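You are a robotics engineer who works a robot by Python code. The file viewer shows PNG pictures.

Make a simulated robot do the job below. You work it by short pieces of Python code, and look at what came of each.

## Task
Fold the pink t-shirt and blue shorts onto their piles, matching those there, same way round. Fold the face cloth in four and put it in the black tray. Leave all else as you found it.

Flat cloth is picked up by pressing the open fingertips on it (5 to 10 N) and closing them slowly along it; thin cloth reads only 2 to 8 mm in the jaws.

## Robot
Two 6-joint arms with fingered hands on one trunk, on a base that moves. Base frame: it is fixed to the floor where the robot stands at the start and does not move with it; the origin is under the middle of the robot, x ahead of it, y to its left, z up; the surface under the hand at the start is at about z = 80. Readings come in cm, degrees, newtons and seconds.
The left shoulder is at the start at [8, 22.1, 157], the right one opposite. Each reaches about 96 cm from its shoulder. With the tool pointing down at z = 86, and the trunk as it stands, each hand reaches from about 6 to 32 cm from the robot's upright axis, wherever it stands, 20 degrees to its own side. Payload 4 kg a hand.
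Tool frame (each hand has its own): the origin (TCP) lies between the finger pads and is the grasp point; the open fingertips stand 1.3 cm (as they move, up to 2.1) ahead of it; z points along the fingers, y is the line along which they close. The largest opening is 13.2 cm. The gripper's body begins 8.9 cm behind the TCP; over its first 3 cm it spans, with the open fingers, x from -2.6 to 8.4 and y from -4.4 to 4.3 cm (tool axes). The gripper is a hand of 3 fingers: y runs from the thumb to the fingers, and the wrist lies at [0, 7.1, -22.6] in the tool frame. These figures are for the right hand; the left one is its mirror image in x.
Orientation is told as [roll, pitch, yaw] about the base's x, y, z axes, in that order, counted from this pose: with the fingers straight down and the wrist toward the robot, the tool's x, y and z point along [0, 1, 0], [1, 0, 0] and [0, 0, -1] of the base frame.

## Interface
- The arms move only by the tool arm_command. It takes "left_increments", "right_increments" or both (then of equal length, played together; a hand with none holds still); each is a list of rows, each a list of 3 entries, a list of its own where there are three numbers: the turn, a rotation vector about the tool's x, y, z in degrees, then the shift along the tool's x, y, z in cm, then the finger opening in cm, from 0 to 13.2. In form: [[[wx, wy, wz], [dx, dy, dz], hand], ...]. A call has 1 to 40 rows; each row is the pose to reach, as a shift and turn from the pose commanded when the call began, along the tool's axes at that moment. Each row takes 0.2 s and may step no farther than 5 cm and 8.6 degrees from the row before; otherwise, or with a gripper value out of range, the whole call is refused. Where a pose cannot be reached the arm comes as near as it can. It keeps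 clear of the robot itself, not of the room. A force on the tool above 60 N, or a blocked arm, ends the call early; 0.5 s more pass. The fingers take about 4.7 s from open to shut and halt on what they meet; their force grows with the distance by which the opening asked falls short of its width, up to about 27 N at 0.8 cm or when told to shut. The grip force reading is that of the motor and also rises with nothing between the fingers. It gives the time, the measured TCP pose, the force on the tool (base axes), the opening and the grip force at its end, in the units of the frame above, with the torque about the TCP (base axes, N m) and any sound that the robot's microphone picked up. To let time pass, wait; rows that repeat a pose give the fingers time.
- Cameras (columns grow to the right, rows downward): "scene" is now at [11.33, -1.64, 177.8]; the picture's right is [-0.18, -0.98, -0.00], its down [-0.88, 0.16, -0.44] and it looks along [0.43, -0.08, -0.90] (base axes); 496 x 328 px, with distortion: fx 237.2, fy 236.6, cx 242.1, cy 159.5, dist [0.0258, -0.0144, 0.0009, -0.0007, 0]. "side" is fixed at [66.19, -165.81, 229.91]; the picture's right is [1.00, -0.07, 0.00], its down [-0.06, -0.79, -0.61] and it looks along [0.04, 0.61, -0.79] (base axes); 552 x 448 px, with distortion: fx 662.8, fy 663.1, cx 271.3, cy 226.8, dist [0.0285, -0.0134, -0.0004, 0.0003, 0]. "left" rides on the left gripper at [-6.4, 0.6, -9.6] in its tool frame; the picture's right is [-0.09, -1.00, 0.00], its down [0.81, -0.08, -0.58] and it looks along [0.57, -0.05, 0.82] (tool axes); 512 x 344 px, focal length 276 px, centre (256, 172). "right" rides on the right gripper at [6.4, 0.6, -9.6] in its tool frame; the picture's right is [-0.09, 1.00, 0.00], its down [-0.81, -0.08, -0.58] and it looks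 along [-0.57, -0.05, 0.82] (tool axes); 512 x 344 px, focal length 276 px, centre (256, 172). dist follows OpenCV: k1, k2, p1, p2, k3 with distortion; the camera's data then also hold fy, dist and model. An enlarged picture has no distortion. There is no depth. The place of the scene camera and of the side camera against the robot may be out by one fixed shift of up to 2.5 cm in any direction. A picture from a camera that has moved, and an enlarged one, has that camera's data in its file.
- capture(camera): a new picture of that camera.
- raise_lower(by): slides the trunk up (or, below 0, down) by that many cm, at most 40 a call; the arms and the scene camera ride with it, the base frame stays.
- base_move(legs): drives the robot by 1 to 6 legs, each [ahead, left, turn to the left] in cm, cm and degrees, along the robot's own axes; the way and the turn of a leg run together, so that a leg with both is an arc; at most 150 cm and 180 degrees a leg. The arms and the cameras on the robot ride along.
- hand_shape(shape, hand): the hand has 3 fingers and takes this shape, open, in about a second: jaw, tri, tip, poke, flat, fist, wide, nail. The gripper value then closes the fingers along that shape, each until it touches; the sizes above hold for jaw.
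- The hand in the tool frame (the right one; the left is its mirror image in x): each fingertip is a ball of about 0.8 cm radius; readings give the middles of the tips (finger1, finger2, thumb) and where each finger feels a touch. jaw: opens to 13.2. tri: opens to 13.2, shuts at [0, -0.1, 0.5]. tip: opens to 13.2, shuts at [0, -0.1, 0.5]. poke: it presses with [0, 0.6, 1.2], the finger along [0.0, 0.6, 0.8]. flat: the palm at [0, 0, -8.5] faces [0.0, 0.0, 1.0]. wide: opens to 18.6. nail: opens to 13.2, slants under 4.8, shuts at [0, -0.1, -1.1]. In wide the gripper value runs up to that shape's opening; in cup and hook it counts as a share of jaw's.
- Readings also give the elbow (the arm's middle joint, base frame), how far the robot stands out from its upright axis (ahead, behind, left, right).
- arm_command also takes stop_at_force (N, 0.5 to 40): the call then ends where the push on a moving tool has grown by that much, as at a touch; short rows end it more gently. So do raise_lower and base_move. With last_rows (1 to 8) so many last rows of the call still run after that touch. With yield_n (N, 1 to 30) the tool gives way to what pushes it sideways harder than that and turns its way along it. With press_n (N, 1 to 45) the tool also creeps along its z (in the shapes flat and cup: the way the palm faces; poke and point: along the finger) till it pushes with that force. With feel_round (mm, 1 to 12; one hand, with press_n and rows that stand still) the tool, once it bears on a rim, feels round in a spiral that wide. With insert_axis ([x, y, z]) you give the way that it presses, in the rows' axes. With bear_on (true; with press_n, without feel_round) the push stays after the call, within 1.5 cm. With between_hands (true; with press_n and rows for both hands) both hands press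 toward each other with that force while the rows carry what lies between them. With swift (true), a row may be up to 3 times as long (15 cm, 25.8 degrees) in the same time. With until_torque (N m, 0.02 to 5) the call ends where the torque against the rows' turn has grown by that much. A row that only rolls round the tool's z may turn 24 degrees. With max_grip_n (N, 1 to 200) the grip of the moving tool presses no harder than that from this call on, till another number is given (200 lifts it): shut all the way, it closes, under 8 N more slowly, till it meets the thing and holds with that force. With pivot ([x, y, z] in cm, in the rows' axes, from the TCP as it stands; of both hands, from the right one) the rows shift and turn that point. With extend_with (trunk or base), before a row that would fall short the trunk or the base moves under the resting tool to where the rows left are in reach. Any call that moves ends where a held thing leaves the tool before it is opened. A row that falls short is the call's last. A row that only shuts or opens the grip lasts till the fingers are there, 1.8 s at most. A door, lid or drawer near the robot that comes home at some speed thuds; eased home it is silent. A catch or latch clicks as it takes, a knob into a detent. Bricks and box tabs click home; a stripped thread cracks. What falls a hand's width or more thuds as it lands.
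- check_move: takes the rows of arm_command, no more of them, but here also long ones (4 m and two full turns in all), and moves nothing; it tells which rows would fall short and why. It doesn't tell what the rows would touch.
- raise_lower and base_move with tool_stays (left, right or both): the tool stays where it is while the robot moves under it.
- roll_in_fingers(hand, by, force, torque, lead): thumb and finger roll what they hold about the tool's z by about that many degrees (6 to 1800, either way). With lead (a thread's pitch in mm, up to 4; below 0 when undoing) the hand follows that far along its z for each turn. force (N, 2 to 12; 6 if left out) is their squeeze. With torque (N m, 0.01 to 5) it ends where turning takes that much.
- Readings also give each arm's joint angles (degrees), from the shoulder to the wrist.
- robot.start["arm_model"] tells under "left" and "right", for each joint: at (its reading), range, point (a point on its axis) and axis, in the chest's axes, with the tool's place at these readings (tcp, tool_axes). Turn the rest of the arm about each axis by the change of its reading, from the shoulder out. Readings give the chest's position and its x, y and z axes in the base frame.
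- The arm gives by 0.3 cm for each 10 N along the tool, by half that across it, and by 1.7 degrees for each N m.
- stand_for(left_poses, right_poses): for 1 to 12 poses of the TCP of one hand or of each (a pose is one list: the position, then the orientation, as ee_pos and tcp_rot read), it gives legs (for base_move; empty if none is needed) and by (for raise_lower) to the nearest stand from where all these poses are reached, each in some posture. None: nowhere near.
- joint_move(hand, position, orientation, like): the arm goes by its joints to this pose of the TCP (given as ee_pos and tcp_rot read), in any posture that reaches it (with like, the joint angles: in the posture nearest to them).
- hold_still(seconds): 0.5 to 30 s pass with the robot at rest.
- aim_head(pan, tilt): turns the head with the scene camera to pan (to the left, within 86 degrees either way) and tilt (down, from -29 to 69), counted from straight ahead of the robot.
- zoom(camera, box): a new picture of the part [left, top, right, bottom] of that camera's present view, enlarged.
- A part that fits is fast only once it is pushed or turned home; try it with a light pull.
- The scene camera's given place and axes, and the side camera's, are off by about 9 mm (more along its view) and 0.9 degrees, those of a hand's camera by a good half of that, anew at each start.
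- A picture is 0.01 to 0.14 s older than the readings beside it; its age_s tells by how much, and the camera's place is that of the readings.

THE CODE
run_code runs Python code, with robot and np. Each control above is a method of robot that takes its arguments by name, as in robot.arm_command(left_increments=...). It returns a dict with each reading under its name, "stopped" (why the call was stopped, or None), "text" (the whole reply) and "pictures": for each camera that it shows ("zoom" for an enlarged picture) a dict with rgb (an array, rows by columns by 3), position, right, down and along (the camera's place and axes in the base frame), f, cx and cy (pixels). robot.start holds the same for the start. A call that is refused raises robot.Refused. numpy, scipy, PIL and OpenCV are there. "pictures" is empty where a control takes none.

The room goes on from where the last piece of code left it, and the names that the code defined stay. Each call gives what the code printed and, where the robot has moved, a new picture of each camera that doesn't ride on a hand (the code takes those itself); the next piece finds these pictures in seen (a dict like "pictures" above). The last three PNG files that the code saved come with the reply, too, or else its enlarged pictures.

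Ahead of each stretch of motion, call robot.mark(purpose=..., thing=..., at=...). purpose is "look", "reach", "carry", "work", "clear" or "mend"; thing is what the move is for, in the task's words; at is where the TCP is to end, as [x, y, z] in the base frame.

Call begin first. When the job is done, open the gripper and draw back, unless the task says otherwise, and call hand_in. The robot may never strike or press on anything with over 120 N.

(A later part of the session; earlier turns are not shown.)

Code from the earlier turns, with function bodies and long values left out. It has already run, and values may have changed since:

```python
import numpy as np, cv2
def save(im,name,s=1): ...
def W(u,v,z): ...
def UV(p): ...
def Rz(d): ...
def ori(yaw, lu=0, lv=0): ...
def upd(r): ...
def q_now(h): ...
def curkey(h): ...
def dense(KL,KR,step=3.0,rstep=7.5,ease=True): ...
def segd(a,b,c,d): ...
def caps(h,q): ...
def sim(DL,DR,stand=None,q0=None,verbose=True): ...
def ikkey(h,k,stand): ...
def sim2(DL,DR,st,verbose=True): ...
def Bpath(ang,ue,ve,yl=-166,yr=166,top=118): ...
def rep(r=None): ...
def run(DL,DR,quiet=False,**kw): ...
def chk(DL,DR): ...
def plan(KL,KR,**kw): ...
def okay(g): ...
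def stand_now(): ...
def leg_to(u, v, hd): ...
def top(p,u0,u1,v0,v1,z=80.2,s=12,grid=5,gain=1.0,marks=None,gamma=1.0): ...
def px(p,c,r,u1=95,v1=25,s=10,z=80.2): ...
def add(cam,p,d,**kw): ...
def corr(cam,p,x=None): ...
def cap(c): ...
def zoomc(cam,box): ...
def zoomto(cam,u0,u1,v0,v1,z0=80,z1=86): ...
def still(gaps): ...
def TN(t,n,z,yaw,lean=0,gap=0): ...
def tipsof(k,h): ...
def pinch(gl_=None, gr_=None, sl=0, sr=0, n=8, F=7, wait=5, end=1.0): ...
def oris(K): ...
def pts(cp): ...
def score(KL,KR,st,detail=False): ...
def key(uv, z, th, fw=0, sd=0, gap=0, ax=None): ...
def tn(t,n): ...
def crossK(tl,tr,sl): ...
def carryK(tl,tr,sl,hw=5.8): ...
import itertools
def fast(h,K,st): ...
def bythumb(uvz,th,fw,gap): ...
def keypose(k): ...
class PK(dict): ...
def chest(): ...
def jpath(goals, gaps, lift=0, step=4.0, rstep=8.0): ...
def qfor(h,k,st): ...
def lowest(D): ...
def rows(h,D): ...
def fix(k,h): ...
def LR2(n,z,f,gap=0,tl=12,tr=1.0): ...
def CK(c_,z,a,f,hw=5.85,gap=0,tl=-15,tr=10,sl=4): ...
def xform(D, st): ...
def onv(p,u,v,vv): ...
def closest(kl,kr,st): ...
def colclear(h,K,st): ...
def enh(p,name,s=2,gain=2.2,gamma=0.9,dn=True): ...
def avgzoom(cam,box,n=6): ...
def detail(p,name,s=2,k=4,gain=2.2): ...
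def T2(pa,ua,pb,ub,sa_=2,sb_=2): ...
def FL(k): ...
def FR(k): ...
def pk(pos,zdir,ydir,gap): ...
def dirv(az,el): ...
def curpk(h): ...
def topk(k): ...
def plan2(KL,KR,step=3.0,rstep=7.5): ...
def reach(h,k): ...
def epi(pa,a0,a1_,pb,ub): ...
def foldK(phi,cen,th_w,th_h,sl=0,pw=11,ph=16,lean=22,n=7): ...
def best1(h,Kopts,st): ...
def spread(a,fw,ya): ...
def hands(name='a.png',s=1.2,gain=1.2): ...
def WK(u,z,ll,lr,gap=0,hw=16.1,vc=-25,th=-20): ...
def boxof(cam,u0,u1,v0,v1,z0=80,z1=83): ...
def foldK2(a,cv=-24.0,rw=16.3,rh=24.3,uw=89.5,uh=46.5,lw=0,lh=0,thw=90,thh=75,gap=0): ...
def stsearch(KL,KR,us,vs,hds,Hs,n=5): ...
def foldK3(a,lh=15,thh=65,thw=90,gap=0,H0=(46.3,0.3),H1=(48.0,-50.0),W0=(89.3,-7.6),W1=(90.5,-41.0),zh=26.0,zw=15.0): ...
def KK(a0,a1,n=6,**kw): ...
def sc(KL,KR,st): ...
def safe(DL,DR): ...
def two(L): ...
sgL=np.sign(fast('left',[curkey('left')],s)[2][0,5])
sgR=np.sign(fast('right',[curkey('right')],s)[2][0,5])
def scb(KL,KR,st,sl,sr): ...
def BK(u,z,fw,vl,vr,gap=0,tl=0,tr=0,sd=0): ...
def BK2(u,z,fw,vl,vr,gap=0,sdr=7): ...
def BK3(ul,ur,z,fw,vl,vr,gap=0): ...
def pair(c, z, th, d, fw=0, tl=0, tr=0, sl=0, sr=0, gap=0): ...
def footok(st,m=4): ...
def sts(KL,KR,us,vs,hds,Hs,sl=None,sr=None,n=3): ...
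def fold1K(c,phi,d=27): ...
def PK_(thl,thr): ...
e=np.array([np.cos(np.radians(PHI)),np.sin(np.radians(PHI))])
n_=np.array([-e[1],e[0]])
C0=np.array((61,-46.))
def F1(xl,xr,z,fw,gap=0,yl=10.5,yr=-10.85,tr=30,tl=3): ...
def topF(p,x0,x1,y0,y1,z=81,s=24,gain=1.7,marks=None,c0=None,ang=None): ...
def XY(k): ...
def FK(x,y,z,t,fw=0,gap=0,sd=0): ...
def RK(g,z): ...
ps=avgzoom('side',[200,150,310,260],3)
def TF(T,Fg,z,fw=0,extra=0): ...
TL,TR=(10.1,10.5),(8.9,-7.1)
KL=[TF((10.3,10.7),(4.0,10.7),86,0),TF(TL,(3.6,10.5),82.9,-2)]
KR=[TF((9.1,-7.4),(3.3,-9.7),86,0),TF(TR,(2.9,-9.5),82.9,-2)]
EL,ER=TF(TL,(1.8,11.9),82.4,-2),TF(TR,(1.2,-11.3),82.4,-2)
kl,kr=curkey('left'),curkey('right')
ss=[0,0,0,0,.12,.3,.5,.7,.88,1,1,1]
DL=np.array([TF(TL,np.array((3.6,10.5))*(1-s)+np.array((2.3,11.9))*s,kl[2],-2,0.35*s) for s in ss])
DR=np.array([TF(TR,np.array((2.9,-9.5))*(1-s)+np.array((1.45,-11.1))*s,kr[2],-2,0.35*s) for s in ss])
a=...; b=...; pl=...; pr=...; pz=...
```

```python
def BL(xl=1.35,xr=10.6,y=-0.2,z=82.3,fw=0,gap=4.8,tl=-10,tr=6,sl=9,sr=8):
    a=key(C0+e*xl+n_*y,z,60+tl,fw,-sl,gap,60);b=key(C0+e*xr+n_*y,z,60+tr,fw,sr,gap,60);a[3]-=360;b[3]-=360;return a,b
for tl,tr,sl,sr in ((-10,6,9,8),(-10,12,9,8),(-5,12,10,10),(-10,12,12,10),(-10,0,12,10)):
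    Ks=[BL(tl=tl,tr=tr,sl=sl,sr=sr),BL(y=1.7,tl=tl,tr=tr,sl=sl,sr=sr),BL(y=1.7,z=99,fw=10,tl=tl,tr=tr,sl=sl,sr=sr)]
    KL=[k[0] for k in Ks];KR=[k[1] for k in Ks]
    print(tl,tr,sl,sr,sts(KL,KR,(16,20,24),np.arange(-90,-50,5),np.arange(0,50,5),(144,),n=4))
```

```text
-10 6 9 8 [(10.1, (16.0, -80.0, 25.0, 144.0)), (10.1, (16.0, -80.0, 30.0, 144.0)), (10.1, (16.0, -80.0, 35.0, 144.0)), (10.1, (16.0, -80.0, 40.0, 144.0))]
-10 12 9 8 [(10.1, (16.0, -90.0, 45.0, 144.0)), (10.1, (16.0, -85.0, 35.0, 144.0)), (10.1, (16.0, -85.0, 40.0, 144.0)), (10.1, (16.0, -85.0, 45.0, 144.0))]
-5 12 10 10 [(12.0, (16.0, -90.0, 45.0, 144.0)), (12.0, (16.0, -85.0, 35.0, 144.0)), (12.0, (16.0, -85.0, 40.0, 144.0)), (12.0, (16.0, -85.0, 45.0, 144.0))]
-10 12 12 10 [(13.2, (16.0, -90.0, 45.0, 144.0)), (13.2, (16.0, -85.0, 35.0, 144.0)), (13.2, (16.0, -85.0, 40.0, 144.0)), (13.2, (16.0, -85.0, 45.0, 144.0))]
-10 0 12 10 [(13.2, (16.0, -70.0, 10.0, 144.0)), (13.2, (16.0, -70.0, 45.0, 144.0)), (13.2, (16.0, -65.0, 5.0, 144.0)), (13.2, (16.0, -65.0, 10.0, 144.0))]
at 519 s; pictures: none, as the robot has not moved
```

```python
PAR=dict(tl=-10,tr=4,sl=12,sr=9)
Ks=[BL(**PAR),BL(y=1.7,**PAR),BL(y=1.7,z=99,fw=10,**PAR),BL(z=92,**PAR)]
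KL=[k[0] for k in Ks];KR=[k[1] for k in Ks]
for u in (17,22):
  print('u',u)
  for v in range(-45,-85,-5):
    print(v,[int(scb(KL,KR,(u,v,hd,144),sgL,sgR)) for hd in range(-20,45,5)])
def TP(u,z,fw,gap=0,v=-103.7,d=9.4,tl=0,tr=10,sl=10,sr=9,th=0):
    a,b=pair((u,v),z,th,d,fw,tl,tr,sl,sr,gap);a[3]-=360;b[3]-=360;return a,b
for tl,tr in ((-10,4),(0,10),(0,15)):
  Ks2=[TP(95,99,25,tl=tl,tr=tr),TP(87,92,22,tl=tl,tr=tr),TP(78.5,86,15,tl=tl,tr=tr),TP(78.5,95,15,tl=tl,tr=tr)]
  print(tl,tr,sts([k[0] for k in Ks2],[k[1] for k in Ks2],(17,20,23),np.arange(-95,-60,4),np.arange(-35,20,5),(140,144),n=6))
```

```text
u 17
-45 [0, 0, 1, 1, 1, 1, 0, 0, -1, -3, -5, -7, -9]
-50 [4, 5, 5, 5, 5, 5, 5, 5, 4, 3, 1, 0, -2]
-55 [4, 7, 8, 8, 8, 8, 8, 8, 7, 7, 6, 5, 4]
-60 [-1, 4, 10, 11, 11, 11, 11, 11, 11, 10, 10, 9, 8]
-65 [-9, -3, 2, 8, 12, 12, 12, 12, 12, 12, 12, 12, 12]
-70 [-18, -12, -6, 0, 6, 12, 12, 12, 12, 12, 12, 12, 12]
-75 [-28, -22, -16, -10, -4, 2, 8, 12, 12, 11, 11, 11, 11]
-80 [-38, -33, -27, -21, -15, -9, -2, 3, 9, 8, 8, 8, 8]
u 22
-45 [2, 2, 2, 3, 2, 2, 1, 0, 0, -2, -4, -7, -10]
-50 [6, 6, 6, 7, 7, 6, 6, 6, 5, 4, 2, 0, -2]
-55 [9, 9, 9, 10, 10, 10, 10, 9, 9, 8, 7, 6, 4]
-60 [5, 7, 10, 12, 12, 12, 12, 12, 12, 12, 11, 11, 9]
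-65 [-2, 4, 7, 10, 12, 12, 12, 12, 12, 12, 12, 12, 12]
-70 [-4, -5, 2, 8, 11, 12, 12, 11, 11, 10, 10, 11, 12]
-75 [-14, -9, -3, 2, 8, 10, 9, 8, 7, 7, 6, 6, 7]
-80 [-25, -20, -15, -9, -3, 2, 7, 5, 4, 3, 3, 3, 3]
-10 4 [(11.5, (17.0, -75.0, -20.0, 140.0)), (11.5, (17.0, -75.0, -15.0, 140.0)), (11.5, (20.0, -75.0, -25.0, 140.0)), (11.5, (20.0, -75.0, -20.0, 140.0)), (11.5, (20.0, -75.0, -20.0, 144.0)), (11.5, (20.0, -75.0, -15.0, 140.0))]
0 10 [(11.5, (20.0, -75.0, -20.0, 144.0)), (11.5, (20.0, -75.0, -15.0, 144.0)), (11.5, (20.0, -71.0, -20.0, 140.0)), (11.5, (20.0, -71.0, -15.0, 140.0)), (11.5, (23.0, -75.0, -25.0, 144.0)), (11.5, (23.0, -75.0, -20.0, 144.0))]
0 15 [(11.5, (17.0, -83.0, -20.0, 140.0)), (11.5, (17.0, -79.0, -20.0, 140.0)), (11.5, (17.0, -79.0, -15.0, 140.0)), (11.5, (17.0, -79.0, -15.0, 144.0)), (11.5, (17.0, -79.0, -10.0, 140.0)), (11.5, (17.0, -75.0, -15.0, 140.0))]
at 519 s; pictures: none, as the robot has not moved
```

```python
out=[]
for tl,tr in ((-5,10),(0,15)):
  Ks2=[TP(95,99,25,tl=tl,tr=tr),TP(87,92,22,tl=tl,tr=tr),TP(78.5,86,15,tl=tl,tr=tr),TP(78.5,95,15,tl=tl,tr=tr)]
  K2L=[k[0] for k in Ks2];K2R=[k[1] for k in Ks2]
  for st in itertools.product((20,22,24),np.arange(-78,-60,2),np.arange(-20,15,2.5),(138,141,144)):
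    if not footok(st):continue
    a=scb(KL,KR,st,sgL,sgR)
    if a<4: continue
    b=scb(K2L,K2R,st,sgL,sgR);out.append((round(min(a,b),1),a,b,tl,tr,[float(x) for x in st]))
out.sort(key=lambda x:-x[0])
for o in out[:10]:print(o)
```

```text
(np.float64(8.3), np.float64(8.3), np.float64(10.0), -5, 10, [22.0, -78.0, 2.5, 141.0])
(np.float64(8.3), np.float64(8.3), np.float64(8.9), 0, 15, [22.0, -78.0, 2.5, 141.0])
(np.float64(7.9), np.float64(7.9), np.float64(8.1), -5, 10, [20.0, -78.0, 2.5, 138.0])
(np.float64(7.3), np.float64(7.3), np.float64(7.7), -5, 10, [24.0, -78.0, 5.0, 144.0])
(np.float64(7.0), np.float64(7.9), np.float64(7.0), 0, 15, [20.0, -78.0, 2.5, 138.0])
(np.float64(6.9), np.float64(6.9), np.float64(11.5), -5, 10, [22.0, -78.0, 0.0, 141.0])
(np.float64(6.9), np.float64(6.9), np.float64(8.9), -5, 10, [22.0, -76.0, 0.0, 141.0])
(np.float64(6.9), np.float64(6.9), np.float64(11.5), 0, 15, [22.0, -78.0, 0.0, 141.0])
(np.float64(6.9), np.float64(6.9), np.float64(7.7), 0, 15, [22.0, -76.0, 0.0, 141.0])
(np.float64(6.6), np.float64(6.6), np.float64(11.1), -5, 10, [24.0, -78.0, 2.5, 144.0])
at 519 s; pictures: none, as the robot has not moved
```

```python
Ks2=[TP(95,99,25,tl=-5,tr=10),TP(87,92,22,tl=-5,tr=10),TP(78.5,86,15,tl=-5,tr=10),TP(78.5,95,15,tl=-5,tr=10)]
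K2L=[k[0] for k in Ks2];K2R=[k[1] for k in Ks2]
for st in ((23,-78,3,144),(22,-78,2.5,141),(23,-76,1,144),(20,-64,0,144)):
    print(st);ql,qr=score(KL,KR,st,True);print(ql[0].round(),qr[0].round(),colclear('left',KL,st).round(),colclear('right',KR,st).round())
    ql,qr=score(K2L,K2R,st,True);print(ql[[0,2]].round(),qr[[0,2]].round(),colclear('left',K2L,st).round(),colclear('right',K2R,st).round())
```

```text
(23, -78, 3, 144)
L [ 94.  45.  11.  95.  44.  43.  35. 137.  47.] R [ 63.  92.  64.   7.  52.  35.   9. 137. 136.] clear 4.2 2
[ 10. -21. 111.  21.  52. 131.] [ 43.  30.  51.  26.  46. 153.] 15.0 30.0
L [ 57.  91.  71.   8.  59.  28.  45. 115. 137.] R [ 83.  64.  36.  58.  52.  40.  23. 125.  87.] clear 3.8 0
[[-41.  45.  43.  48.  36. 117.]
 [-50.  26.  60.  44.  44. 114.]] [[-19.  18.  88.  35.  49. 148.]
 [-24.  -2.  97.  39.  51. 138.]] 28.0 24.0
(22, -78, 2.5, 141)
L [ 94.  46.   8. 103.  39.  48.  32. 138.  49.] R [ 64.  95.  63.  11.  49.  40.   8. 139. 139.] clear 4.2 2
[ 10. -20. 115.  20.  57. 133.] [ 43.  30.  55.  25.  51. 155.] 15.0 31.0
L [ 58.  92.  68.  10.  56.  30.  42. 120. 139.] R [ 84.  66.  34.  60.  48.  43.  20. 127.  90.] clear 3.8 0
[[-40.  46.  47.  44.  38. 123.]
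 [-49.  26.  64.  40.  47. 119.]] [[-18.  21.  90.  33.  52. 151.]
 [-23.  -0. 100.  37.  55. 143.]] 29.0 25.0
(23, -76, 1, 144)
L [ 96.  44.  10.  97.  43.  44.  38. 134.  44.] R [ 63.  91.  62.  10.  51.  37.  11. 136. 134.] clear 4.2 2
[  8. -22. 112.  24.  53. 126.] [ 43.  28.  54.  27.  48. 152.] 15.0 30.0
L [ 57.  92.  73.   6.  59.  28.  48. 113. 139.] R [ 83.  66.  39.  54.  51.  41.  25. 123.  91.] clear 3.8 0
[[-41.  47.  41.  51.  36. 114.]
 [-50.  27.  57.  46.  44. 111.]] [[-18.  20.  86.  37.  49. 145.]
 [-24.  -0.  95.  41.  52. 136.]] 28.0 25.0
(20, -64, 0, 144)
L [ 86.  49.  16.  91.  27.  57.  57. 119.  57.] R [ 74.  84.  52.  25.  42.  49.  20. 132. 121.] clear 4.2 2
[-17. -17. 108.  37.  68. 101.] [ 32.  19.  68.  32.  58. 141.] 19.0 30.0
L [ 53. 119. 123. -31.  71.  27.  73.  93. 172.] R [ 72.  80.  55.  27.  46.  43.  37. 112. 117.] clear 3.4 3
[[-46.  63.  13.  68.  35.  91.]
 [-54.  53.  13.  65.  38.  83.]] [[-27.  33.  65.  50.  51. 129.]
 [-35.  14.  77.  49.  58. 123.]] 35.0 34.0
at 519 s; pictures: none, as the robot has not moved
```

```python
SA=(19,-64,0,144.04);s0=stand_now()
leg=leg_to(*SA[:3]);print(leg)
def along(leg,t):
    a=np.radians(leg[2]*t);l=np.array(leg[:2])*t
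    M=np.array([[np.sin(a),-(1-np.cos(a))],[1-np.cos(a),np.sin(a)]])/a if abs(a)>1e-6 else np.eye(2)
    d=Rz(s0[2])[:2,:2]@(M@l);return (s0[0]+d[0],s0[1]+d[1],s0[2]+leg[2]*t,s0[3])
way=[along(leg,t) for t in np.linspace(0,1,6)];print(np.round(way,1))
cc=C0+e*5.8
for th,d,tl,tr,fw in ((0,22,20,25,8),(10,20,15,25,8),(15,20,15,25,10),(20,18,10,20,10),(25,18,10,20,10)):
    a,b=pair(cc,94,th,d,fw,tl,tr,6,6,5.5);a[3]-=360;b[3]-=360
    print(th,[scb([a],[b],w,sgL,sgR) for w in way])
```

```text
[17.821069141054096, -52.96445628058998, 30.599999999999998]
[[ 15.8  -8.9 -30.6 144. ]
 [ 14.1 -19.9 -24.5 144. ]
 [ 13.5 -31.1 -18.4 144. ]
 [ 14.2 -42.2 -12.2 144. ]
 [ 16.  -53.2  -6.1 144. ]
 [ 19.  -64.    0.  144. ]]
0 [np.float64(25.0), np.float64(28.5), np.float64(31.2), np.float64(17.3), np.float64(0.2), -50]
10 [np.float64(18.3), np.float64(23.2), np.float64(28.5), np.float64(27.5), np.float64(12.5), np.float64(-5.088196763708737)]
15 [np.float64(14.0), np.float64(19.4), np.float64(25.0), np.float64(29.1), np.float64(19.6), np.float64(2.4)]
20 [np.float64(7.1), np.float64(14.6), np.float64(23.5), np.float64(29.6), np.float64(18.3), np.float64(1.5)]
25 [np.float64(3.1), np.float64(10.6), np.float64(19.1), np.float64(26.5), np.float64(23.9), np.float64(8.5)]
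at 519 s; pictures: none, as the robot has not moved
```

```python
out=[]
for th,d,tl,tr,fw,du,dv in itertools.product((5,15,25),(18,22),(10,20,30),(10,20,30),(5,15),(0,-4),(0,4)):
    a,b=pair(cc+np.array([du,dv]),94,th,d,fw,tl,tr,6,6,5.5);a[3]-=360;b[3]-=360
    s=[scb([a],[b],w,sgL,sgR) for w in (way[0],way[-1])];out.append((min(s),th,d,tl,tr,fw,du,dv))
out.sort(key=lambda x:-x[0])
for o in out[:8]:print(o)
```

```text
(np.float64(11.9), 15, 22, 10, 30, 15, 0, 0)
(np.float64(11.9), 15, 22, 20, 30, 15, 0, 0)
(np.float64(9.3), 15, 22, 10, 30, 5, 0, 0)
(np.float64(9.3), 15, 22, 20, 30, 5, 0, 0)
(np.float64(8.9), 25, 22, 10, 30, 15, 0, 4)
(np.float64(8.5), 15, 18, 10, 30, 15, 0, 0)
(np.float64(8.5), 15, 18, 20, 30, 15, 0, 0)
(np.float64(8.0), 15, 22, 20, 30, 15, -4, 0)
at 519 s; pictures: none, as the robot has not moved
```

```python
HL,HR=pair(cc,94,15,22,15,18,30,6,6,5.5);HL[3]-=360;HR[3]-=360
kl,kr=curkey('left'),curkey('right')
a=kl.copy();a[2]=85.3;b=kr.copy();b[2]=85.3
DL,DR=plan([a,HL],[b,HR],step=3.0)
print([scb([HL],[HR],w,sgL,sgR) for w in way])
if safe(DL,DR):
    robot.mark(purpose='reach',thing='face cloth, middle of the strip',at=list(W(*HR[:3])))
    run(DL,DR)
    r=upd(robot.base_move(legs=[leg_to(*SA[:3])],tool_stays='both'));rep();print(stand_now())
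    pl,pr=hands('a.png',1.5,1.3)
    pz=zoomto('scene',52,82,-68,-30,80,84);save(np.clip(pz['rgb']*1.5,0,255),'b.png',1.8)
    ps=zoomto('side',52,80,-66,-30,80,84);save(np.clip(ps['rgb']*1.2,0,255),'c.png',1.8)
```

```text
[np.float64(14.4), np.float64(18.5), np.float64(25.0), np.float64(27.5), np.float64(21.7), np.float64(11.9)]
n 19 L err 0.0@2 mg 6 jump 8 | R err 0.0@6 mg 24 jump 7 | clear 4.9@18 [ -39.   20.   83.  -54. -101.  -85.] [  7.  37.  55.  56. -83.  94.]
t 523.1 stopped: None
  left [  63.2  -38.3   93.9 -147.4   16.2   -1.8] gap 5.6 grip 0.1 F [0.0, -0.1, 0.6] q [ -40.   20.   84.  -55. -101.  -86.]
  right [  68.9  -59.6   94.  -134.8   13.1    9.6] gap 5.5 grip 0.1 F [-0.2, 1.4, 0.0] q [  7.  36.  57.  55. -84.  95.]
t 534.8 stopped: None
  left [  63.2  -36.9   93.8 -147.    16.1   -1.7] gap 5.57 grip 0.0 F [0.0, -0.3, 1.0] q [   1.  -21.  128.  -22.  -58. -141.]
  right [  68.9  -58.1   94.  -134.5   13.2    9.5] gap 5.54 grip 0.0 F [0.6, 0.7, -0.1] q [-29.  -1. 110.  14. -54. 161.]
[ 19.11 -63.02   0.   144.04]
at 535 s; pictures: scene, side, a.png, b.png, c.png
```

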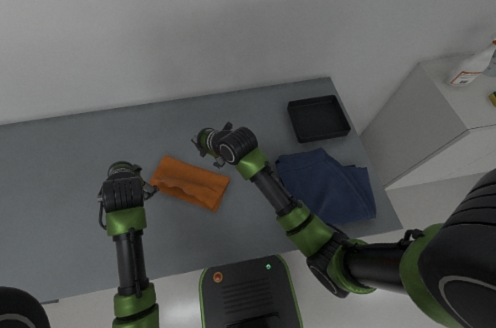

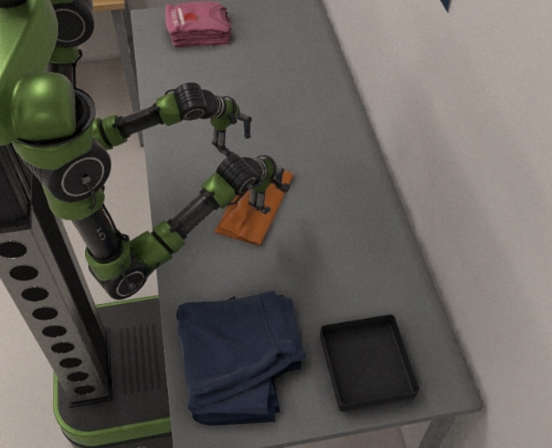

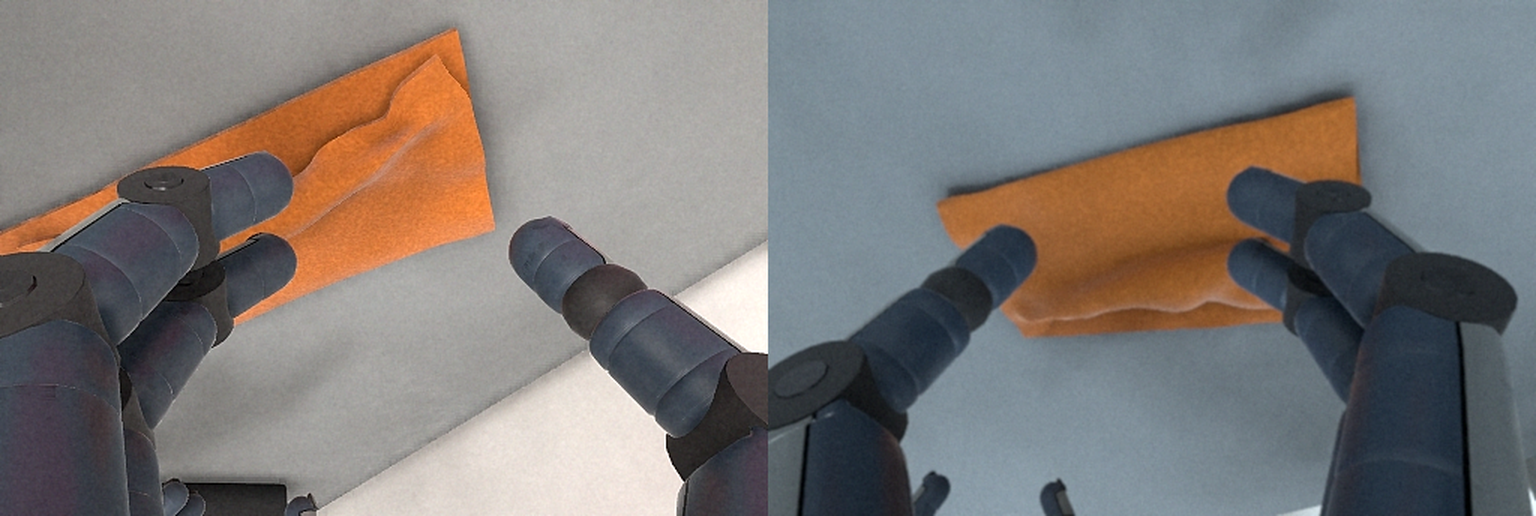

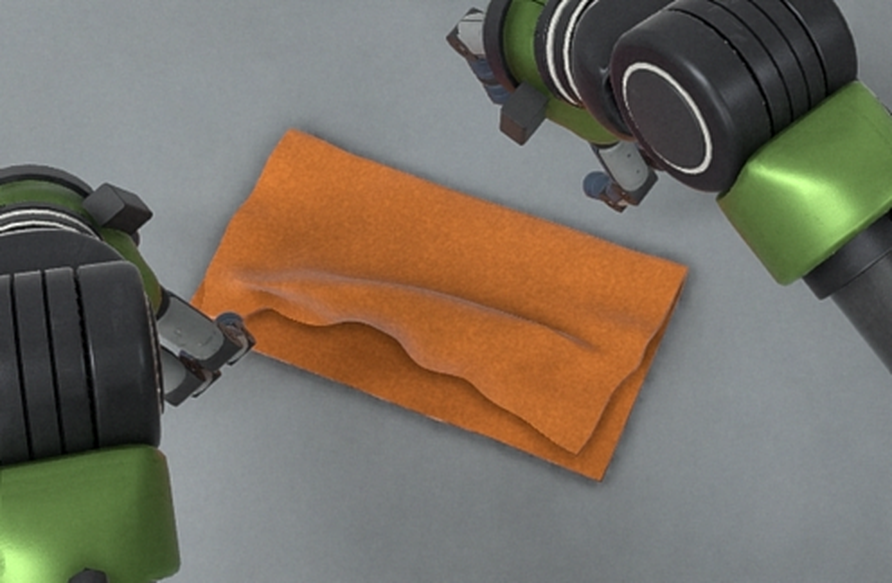

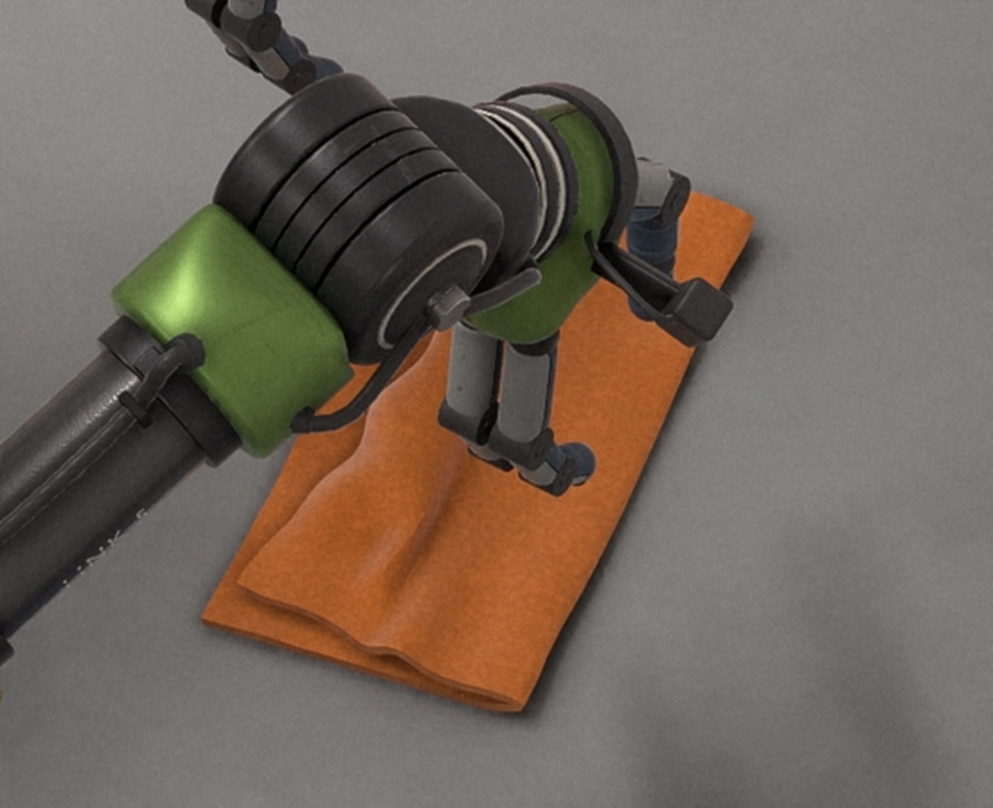

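```python
pl=cap('left');pr=cap('right');pz=avgzoom('scene',[140,145,240,225],3)
a=topF(pl,-4,17,-17,17,80.7,22,1.2);b=topF(pr,-4,17,-17,17,80.9,22,1.3);c=topF(pz,-4,17,-17,17,80.7,22,1.5)
save(np.vstack([a,b,c]),'a.png',1.1)
```

```text
at 535 s; pictures: a.png
```

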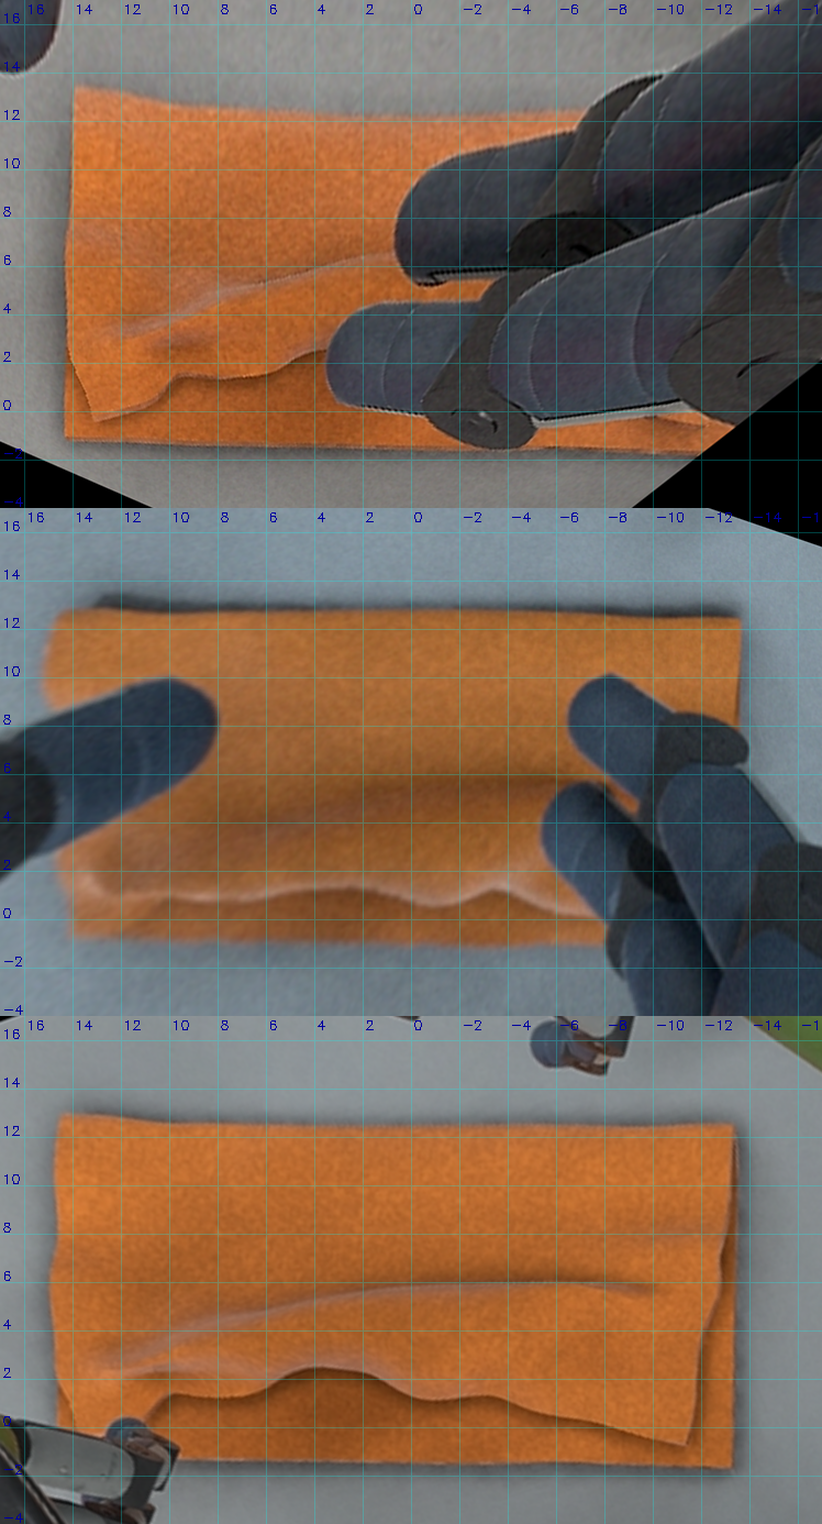

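```python
PAR=dict(tl=-10,tr=4,sl=12,sr=9)
P1=BL(2.2,11.2,0.35,85.2,0,4.9,**PAR)
m=pair(cc+np.array([0.3,0]),91,42,15.5,6,2,14,9,8,5.2);m=[np.array(k)-np.array([0,0,0,360,0,0,0]) for k in m]
DL,DR=plan([m[0],P1[0]],[m[1],P1[1]],step=3.0)
if safe(DL,DR):
    robot.mark(purpose='reach',thing='face cloth, middle of the strip',at=list(W(*P1[0][:3])))
    run(DL,DR)
    pl,pr=hands('a.png',1.5,1.3)
    Pf=BL(1.2,10.7,0.35,82.3,0,4.9,**PAR)
    a=topF(pl,-4,17,-17,17,80.7,26,1.2,marks=tipsof(Pf[0],'left'));b=topF(pr,-4,17,-17,17,80.9,26,1.3,marks=tipsof(Pf[1],'right'))
    save(np.vstack([a,b]),'b.png',1.2)
```

```text
n 7 L err 0.0@6 mg 20 jump 8 | R err 0.0@2 mg 14 jump 7 | clear 4.0@6 [ -19.  -14.  110.  -37.  -73. -104.] [-30.  20.  72.  31. -63. 142.]
t 537.3 stopped: None
  left [  63.1  -46.9   85.2 -130.    10.2   -5.9] gap 5.02 grip 0.1 F [-1.2, 0.0, -0.2] q [ -19.  -14.  111.  -37.  -73. -103.]
  right [  70.9  -51.3   85.2 -116.2   -7.9    4.5] gap 4.96 grip 0.1 F [-0.4, 0.7, 1.4] q [-30.  19.  73.  31. -64. 143.]
at 537 s; pictures: scene, side, a.png, b.png
```

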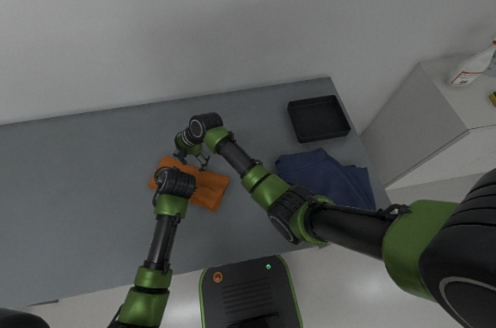

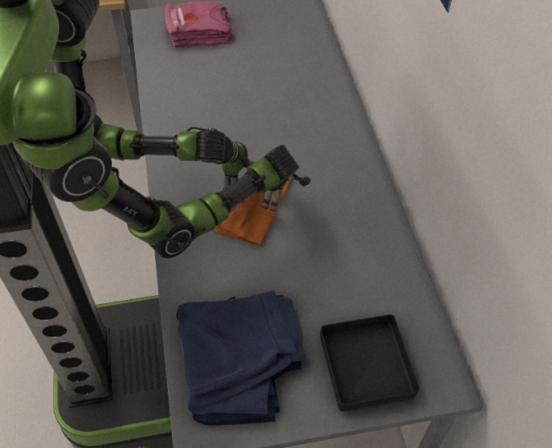

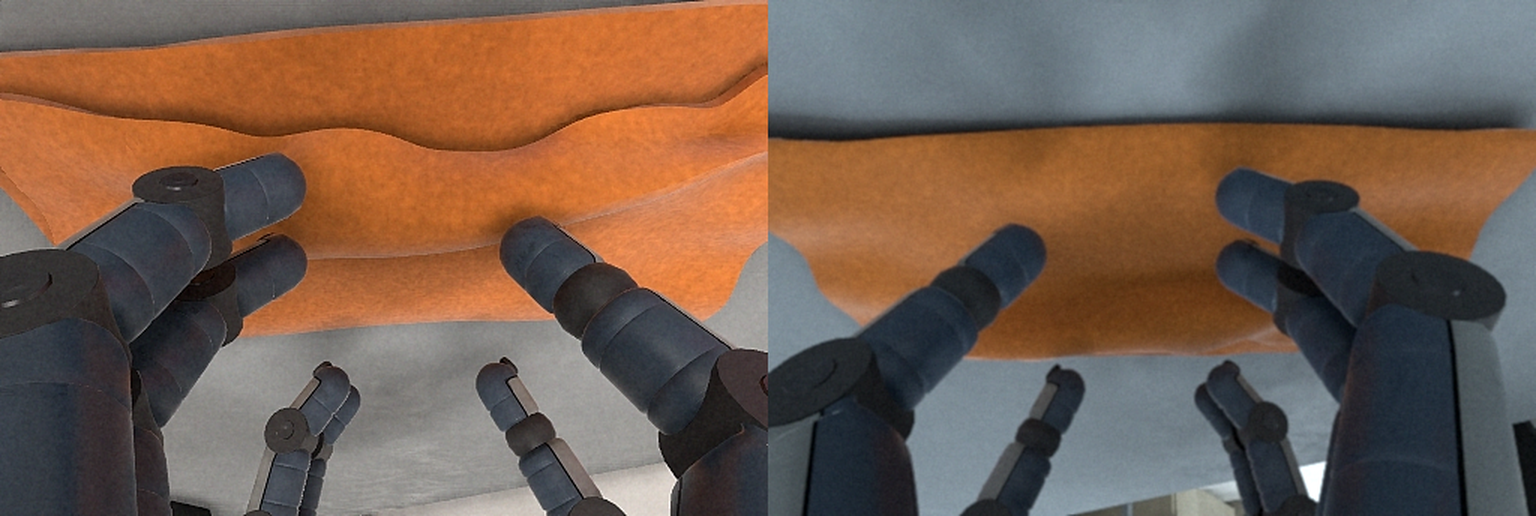

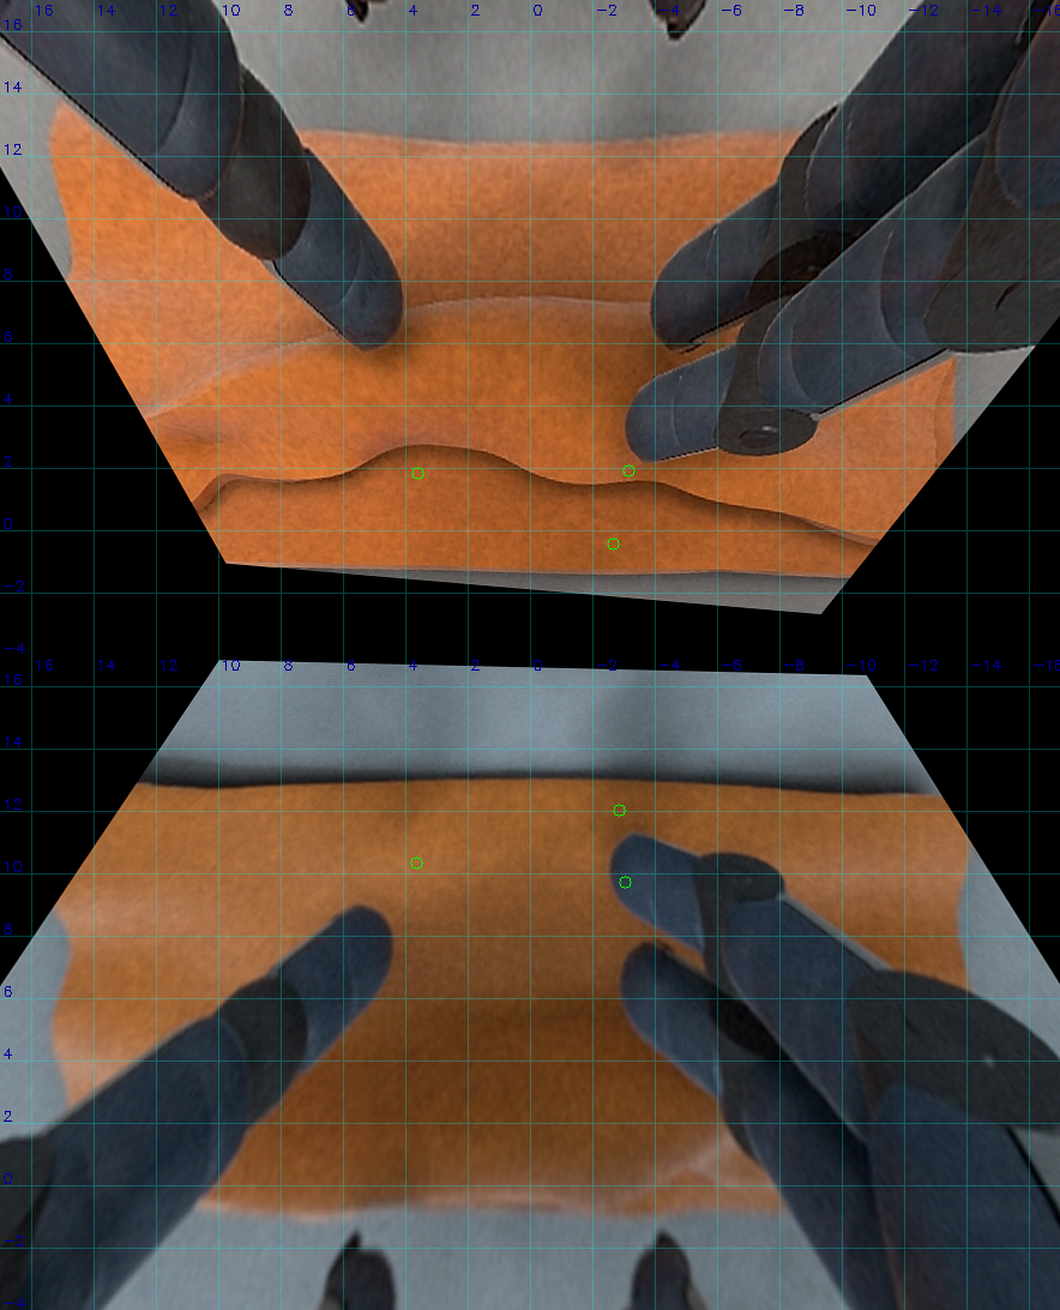

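```python
P2=BL(2.15,10.9,0.35,83.8,0,4.9,**PAR);P3=BL(1.2,10.7,0.35,82.6,0,4.9,**PAR);P3[1][2]=82.8
DL,DR=plan([P2[0],P3[0]],[P2[1],P3[1]],step=1.3)
if safe(DL,DR):
    run(DL,DR)
    pl,pr=hands('a.png',1.5,1.3)
    a=topF(pl,-4,17,-12,12,80.7,26,1.2,marks=tipsof(curkey('left'),'left'));b=topF(pr,-4,17,-12,12,80.9,26,1.3,marks=tipsof(curkey('right'),'right'))
    save(np.hstack([a,b]),'b.png',1.2)
```

```text
n 5 L err 0.0@2 mg 37 jump 1 | R err 0.0@0 mg 30 jump 1 | clear 3.7@1 [ -19.  -15.  107.  -37.  -69. -101.] [-30.  20.  68.  32. -60. 140.]
t 539.1 stopped: None
  left [  62.2  -46.3   82.6 -130.    10.6   -6. ] gap 5.02 grip 0.1 F [-0.3, -0.9, 1.0] q [ -19.  -16.  108.  -38.  -68. -100.]
  right [  70.4  -51.1   82.8 -116.2   -7.9    4.5] gap 4.96 grip 0.0 F [-0.4, 0.6, 1.4] q [-30.  19.  69.  32. -60. 141.]
at 539 s; pictures: scene, side, a.png, b.png
```

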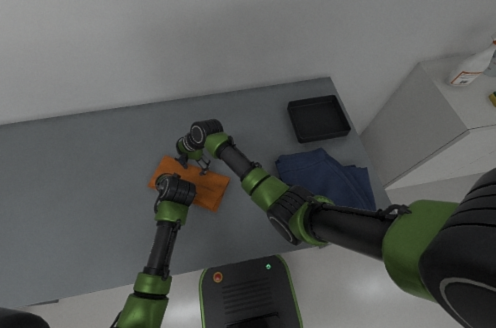

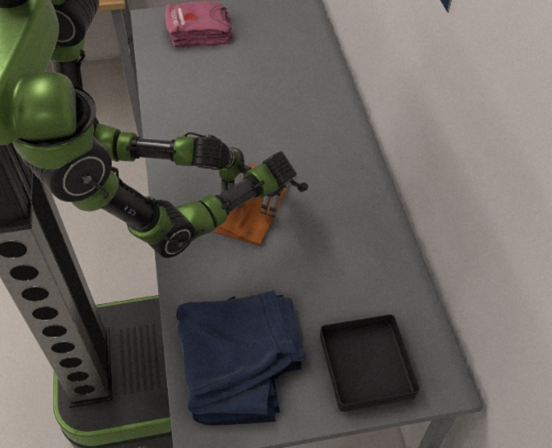

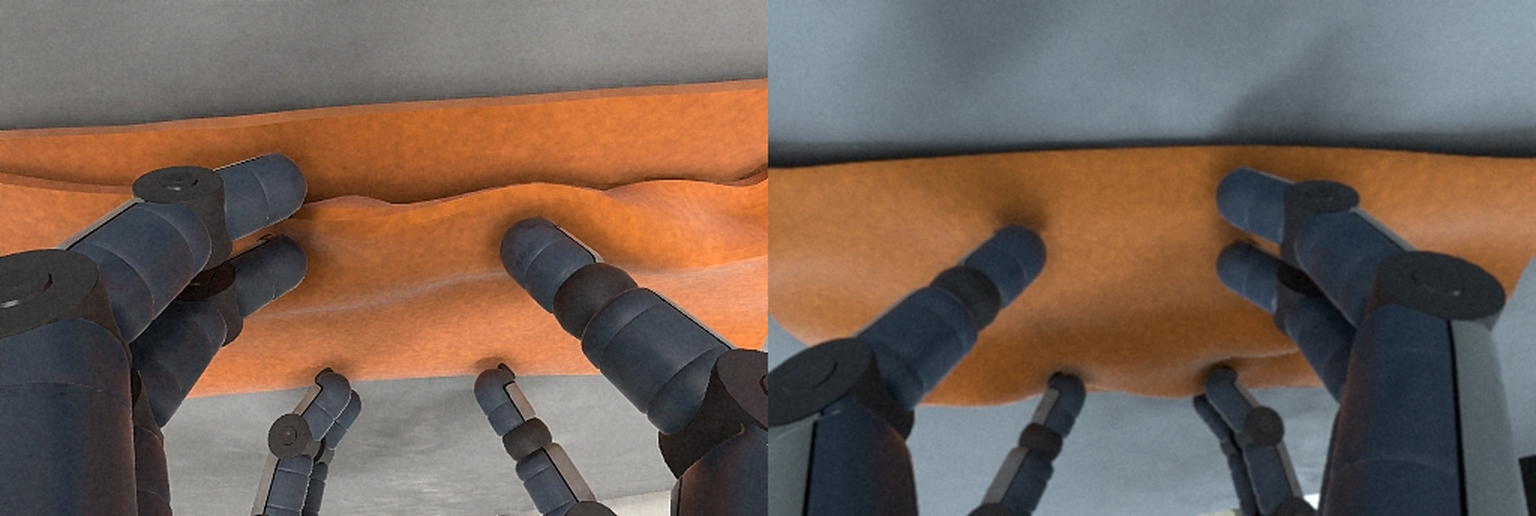

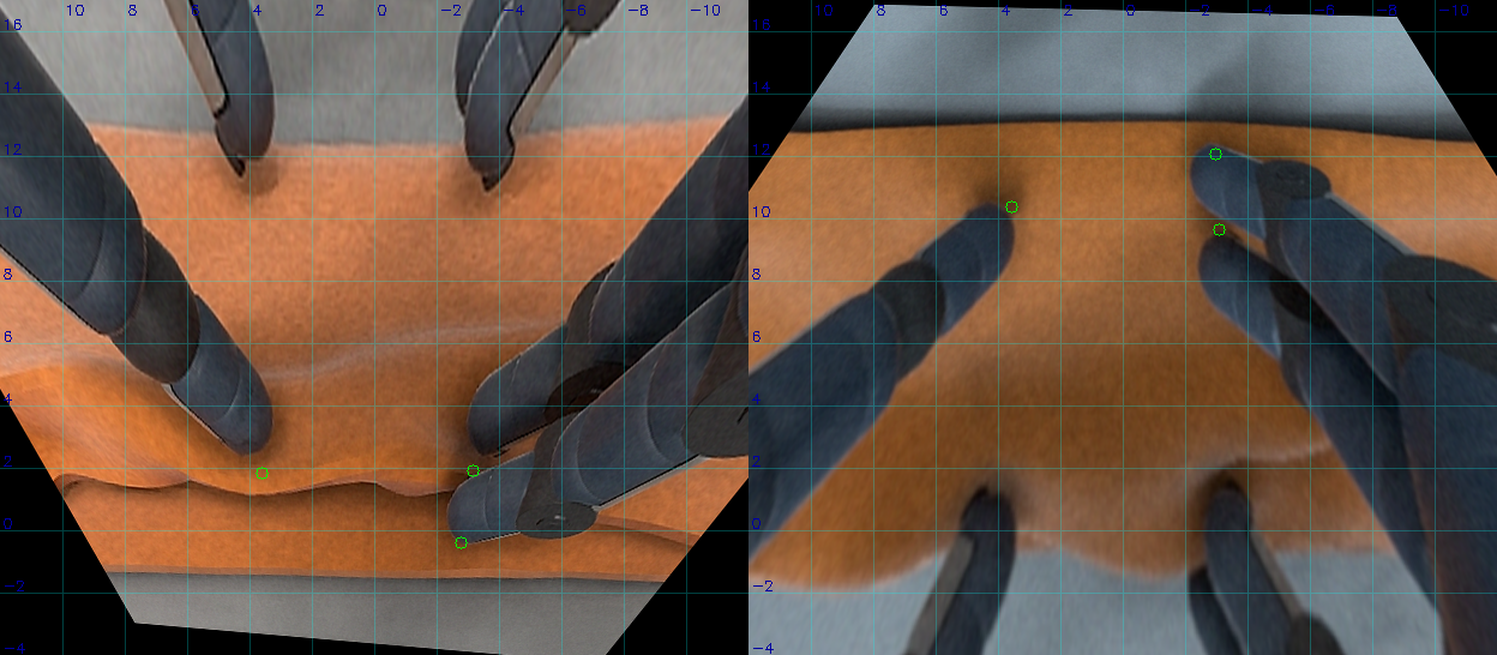

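```python
r=pinch(4.9,4.9,-1,-1,n=9,F=8,wait=5)
pl,pr=hands('a.png',1.5,1.3)
print(r['left_fingertips'],r['right_fingertips'])
ps=zoomto('side',52,80,-66,-30,80,86);save(np.clip(ps['rgb']*1.2,0,255),'c.png',1.8)
```

```text
t 542.4 stopped: None
  left [  63.7  -45.1   82.  -130.1   10.8   -6.2] gap 1.47 grip 26.9 F [-1.9, -2.3, 6.9] q [ -15.  -14.  105.  -36.  -66. -103.]
  right [  71.2  -49.3   81.8 -116.2   -7.8    4.5] gap 1.34 grip 26.9 F [-1.4, -2.0, 9.2] q [-32.  23.  62.  32. -56. 140.]
[[-1.28, 1.0, 0.36], [1.18, 1.19, 0.28], [0.01, -0.81, -0.03]] [[1.12, 1.15, 0.3], [-1.22, 1.01, 0.37], [0.05, -0.67, -0.05]]
at 543 s; pictures: scene, side, a.png, c.png
```

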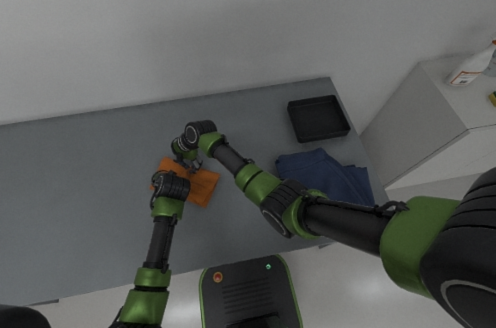

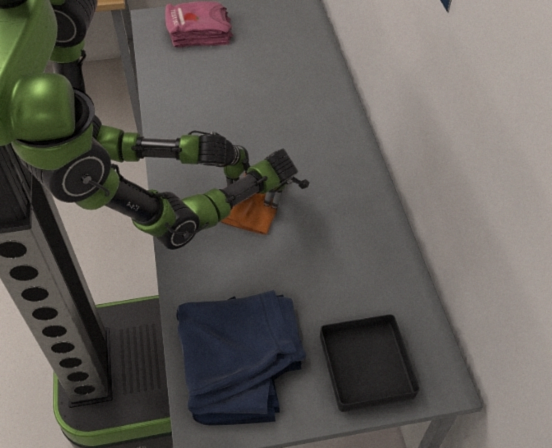

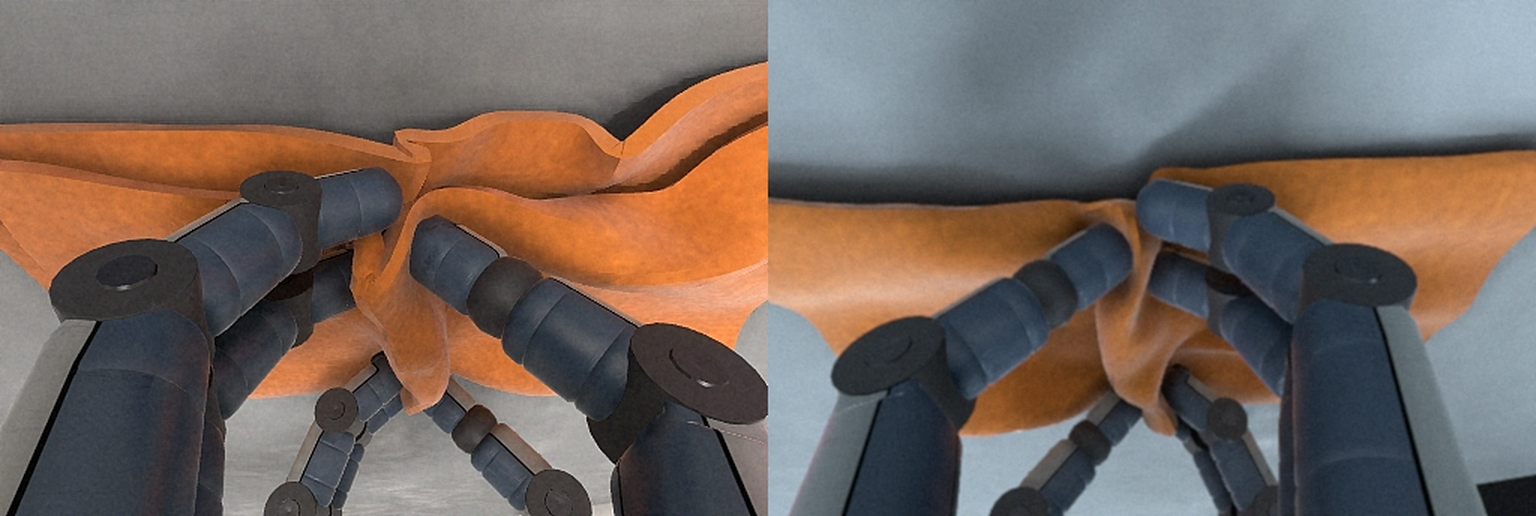

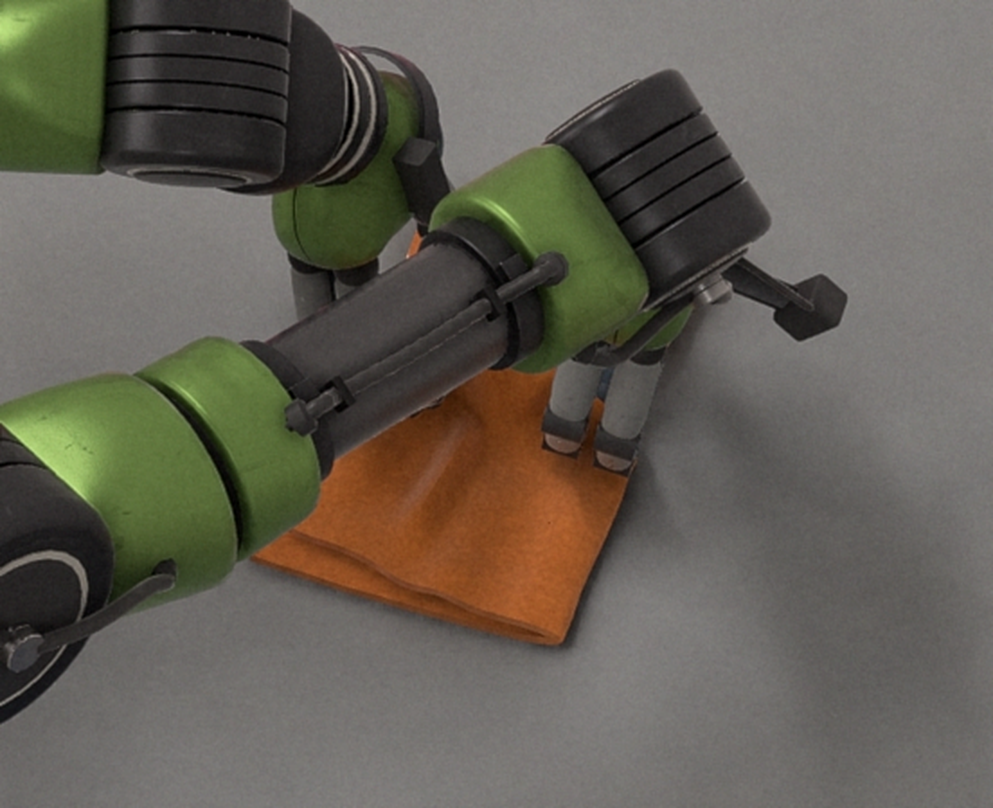

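```python
kl,kr=curkey('left'),curkey('right');print(XY(kl),XY(kr))
a=kl.copy();b=kr.copy();a[2]=87.5;b[2]=87.5
DL,DR=plan([a],[b],step=1.8)
if safe(DL,DR):
    robot.mark(purpose='work',thing='face cloth, second fold: lift by the middle',at=list(W(*a[:3])))
    run(DL,DR)
    pl,pr=hands('a.png',1.5,1.3)
    ps=zoomto('side',52,80,-66,-30,80,88);save(np.clip(ps['rgb']*1.2,0,255),'c.png',1.6)
    pz=zoomto('scene',52,82,-68,-30,80,88);save(np.clip(pz['rgb']*1.5,0,255),'b.png',1.6)
```

```text
[1.87 2.16] [10.51  2.23]
n 6 L err 0.0@4 mg 33 jump 2 | R err 0.0@1 mg 27 jump 3 | clear 3.7@2 [ -15.  -13.  114.  -34.  -73. -109.] [-31.  22.  72.  30. -65. 145.]
t 544.4 stopped: None
  left [  63.7  -44.9   87.1 -130.    10.6   -6. ] gap 1.41 grip 26.9 F [-1.3, -0.3, 0.2] q [ -15.  -14.  114.  -35.  -73. -108.]
  right [  71.1  -49.3   87.2 -116.2   -7.9    4.5] gap 1.28 grip 26.9 F [-0.4, 0.7, 0.2] q [-32.  21.  73.  30. -65. 146.]
at 545 s; pictures: scene, side, a.png, c.png, b.png
```

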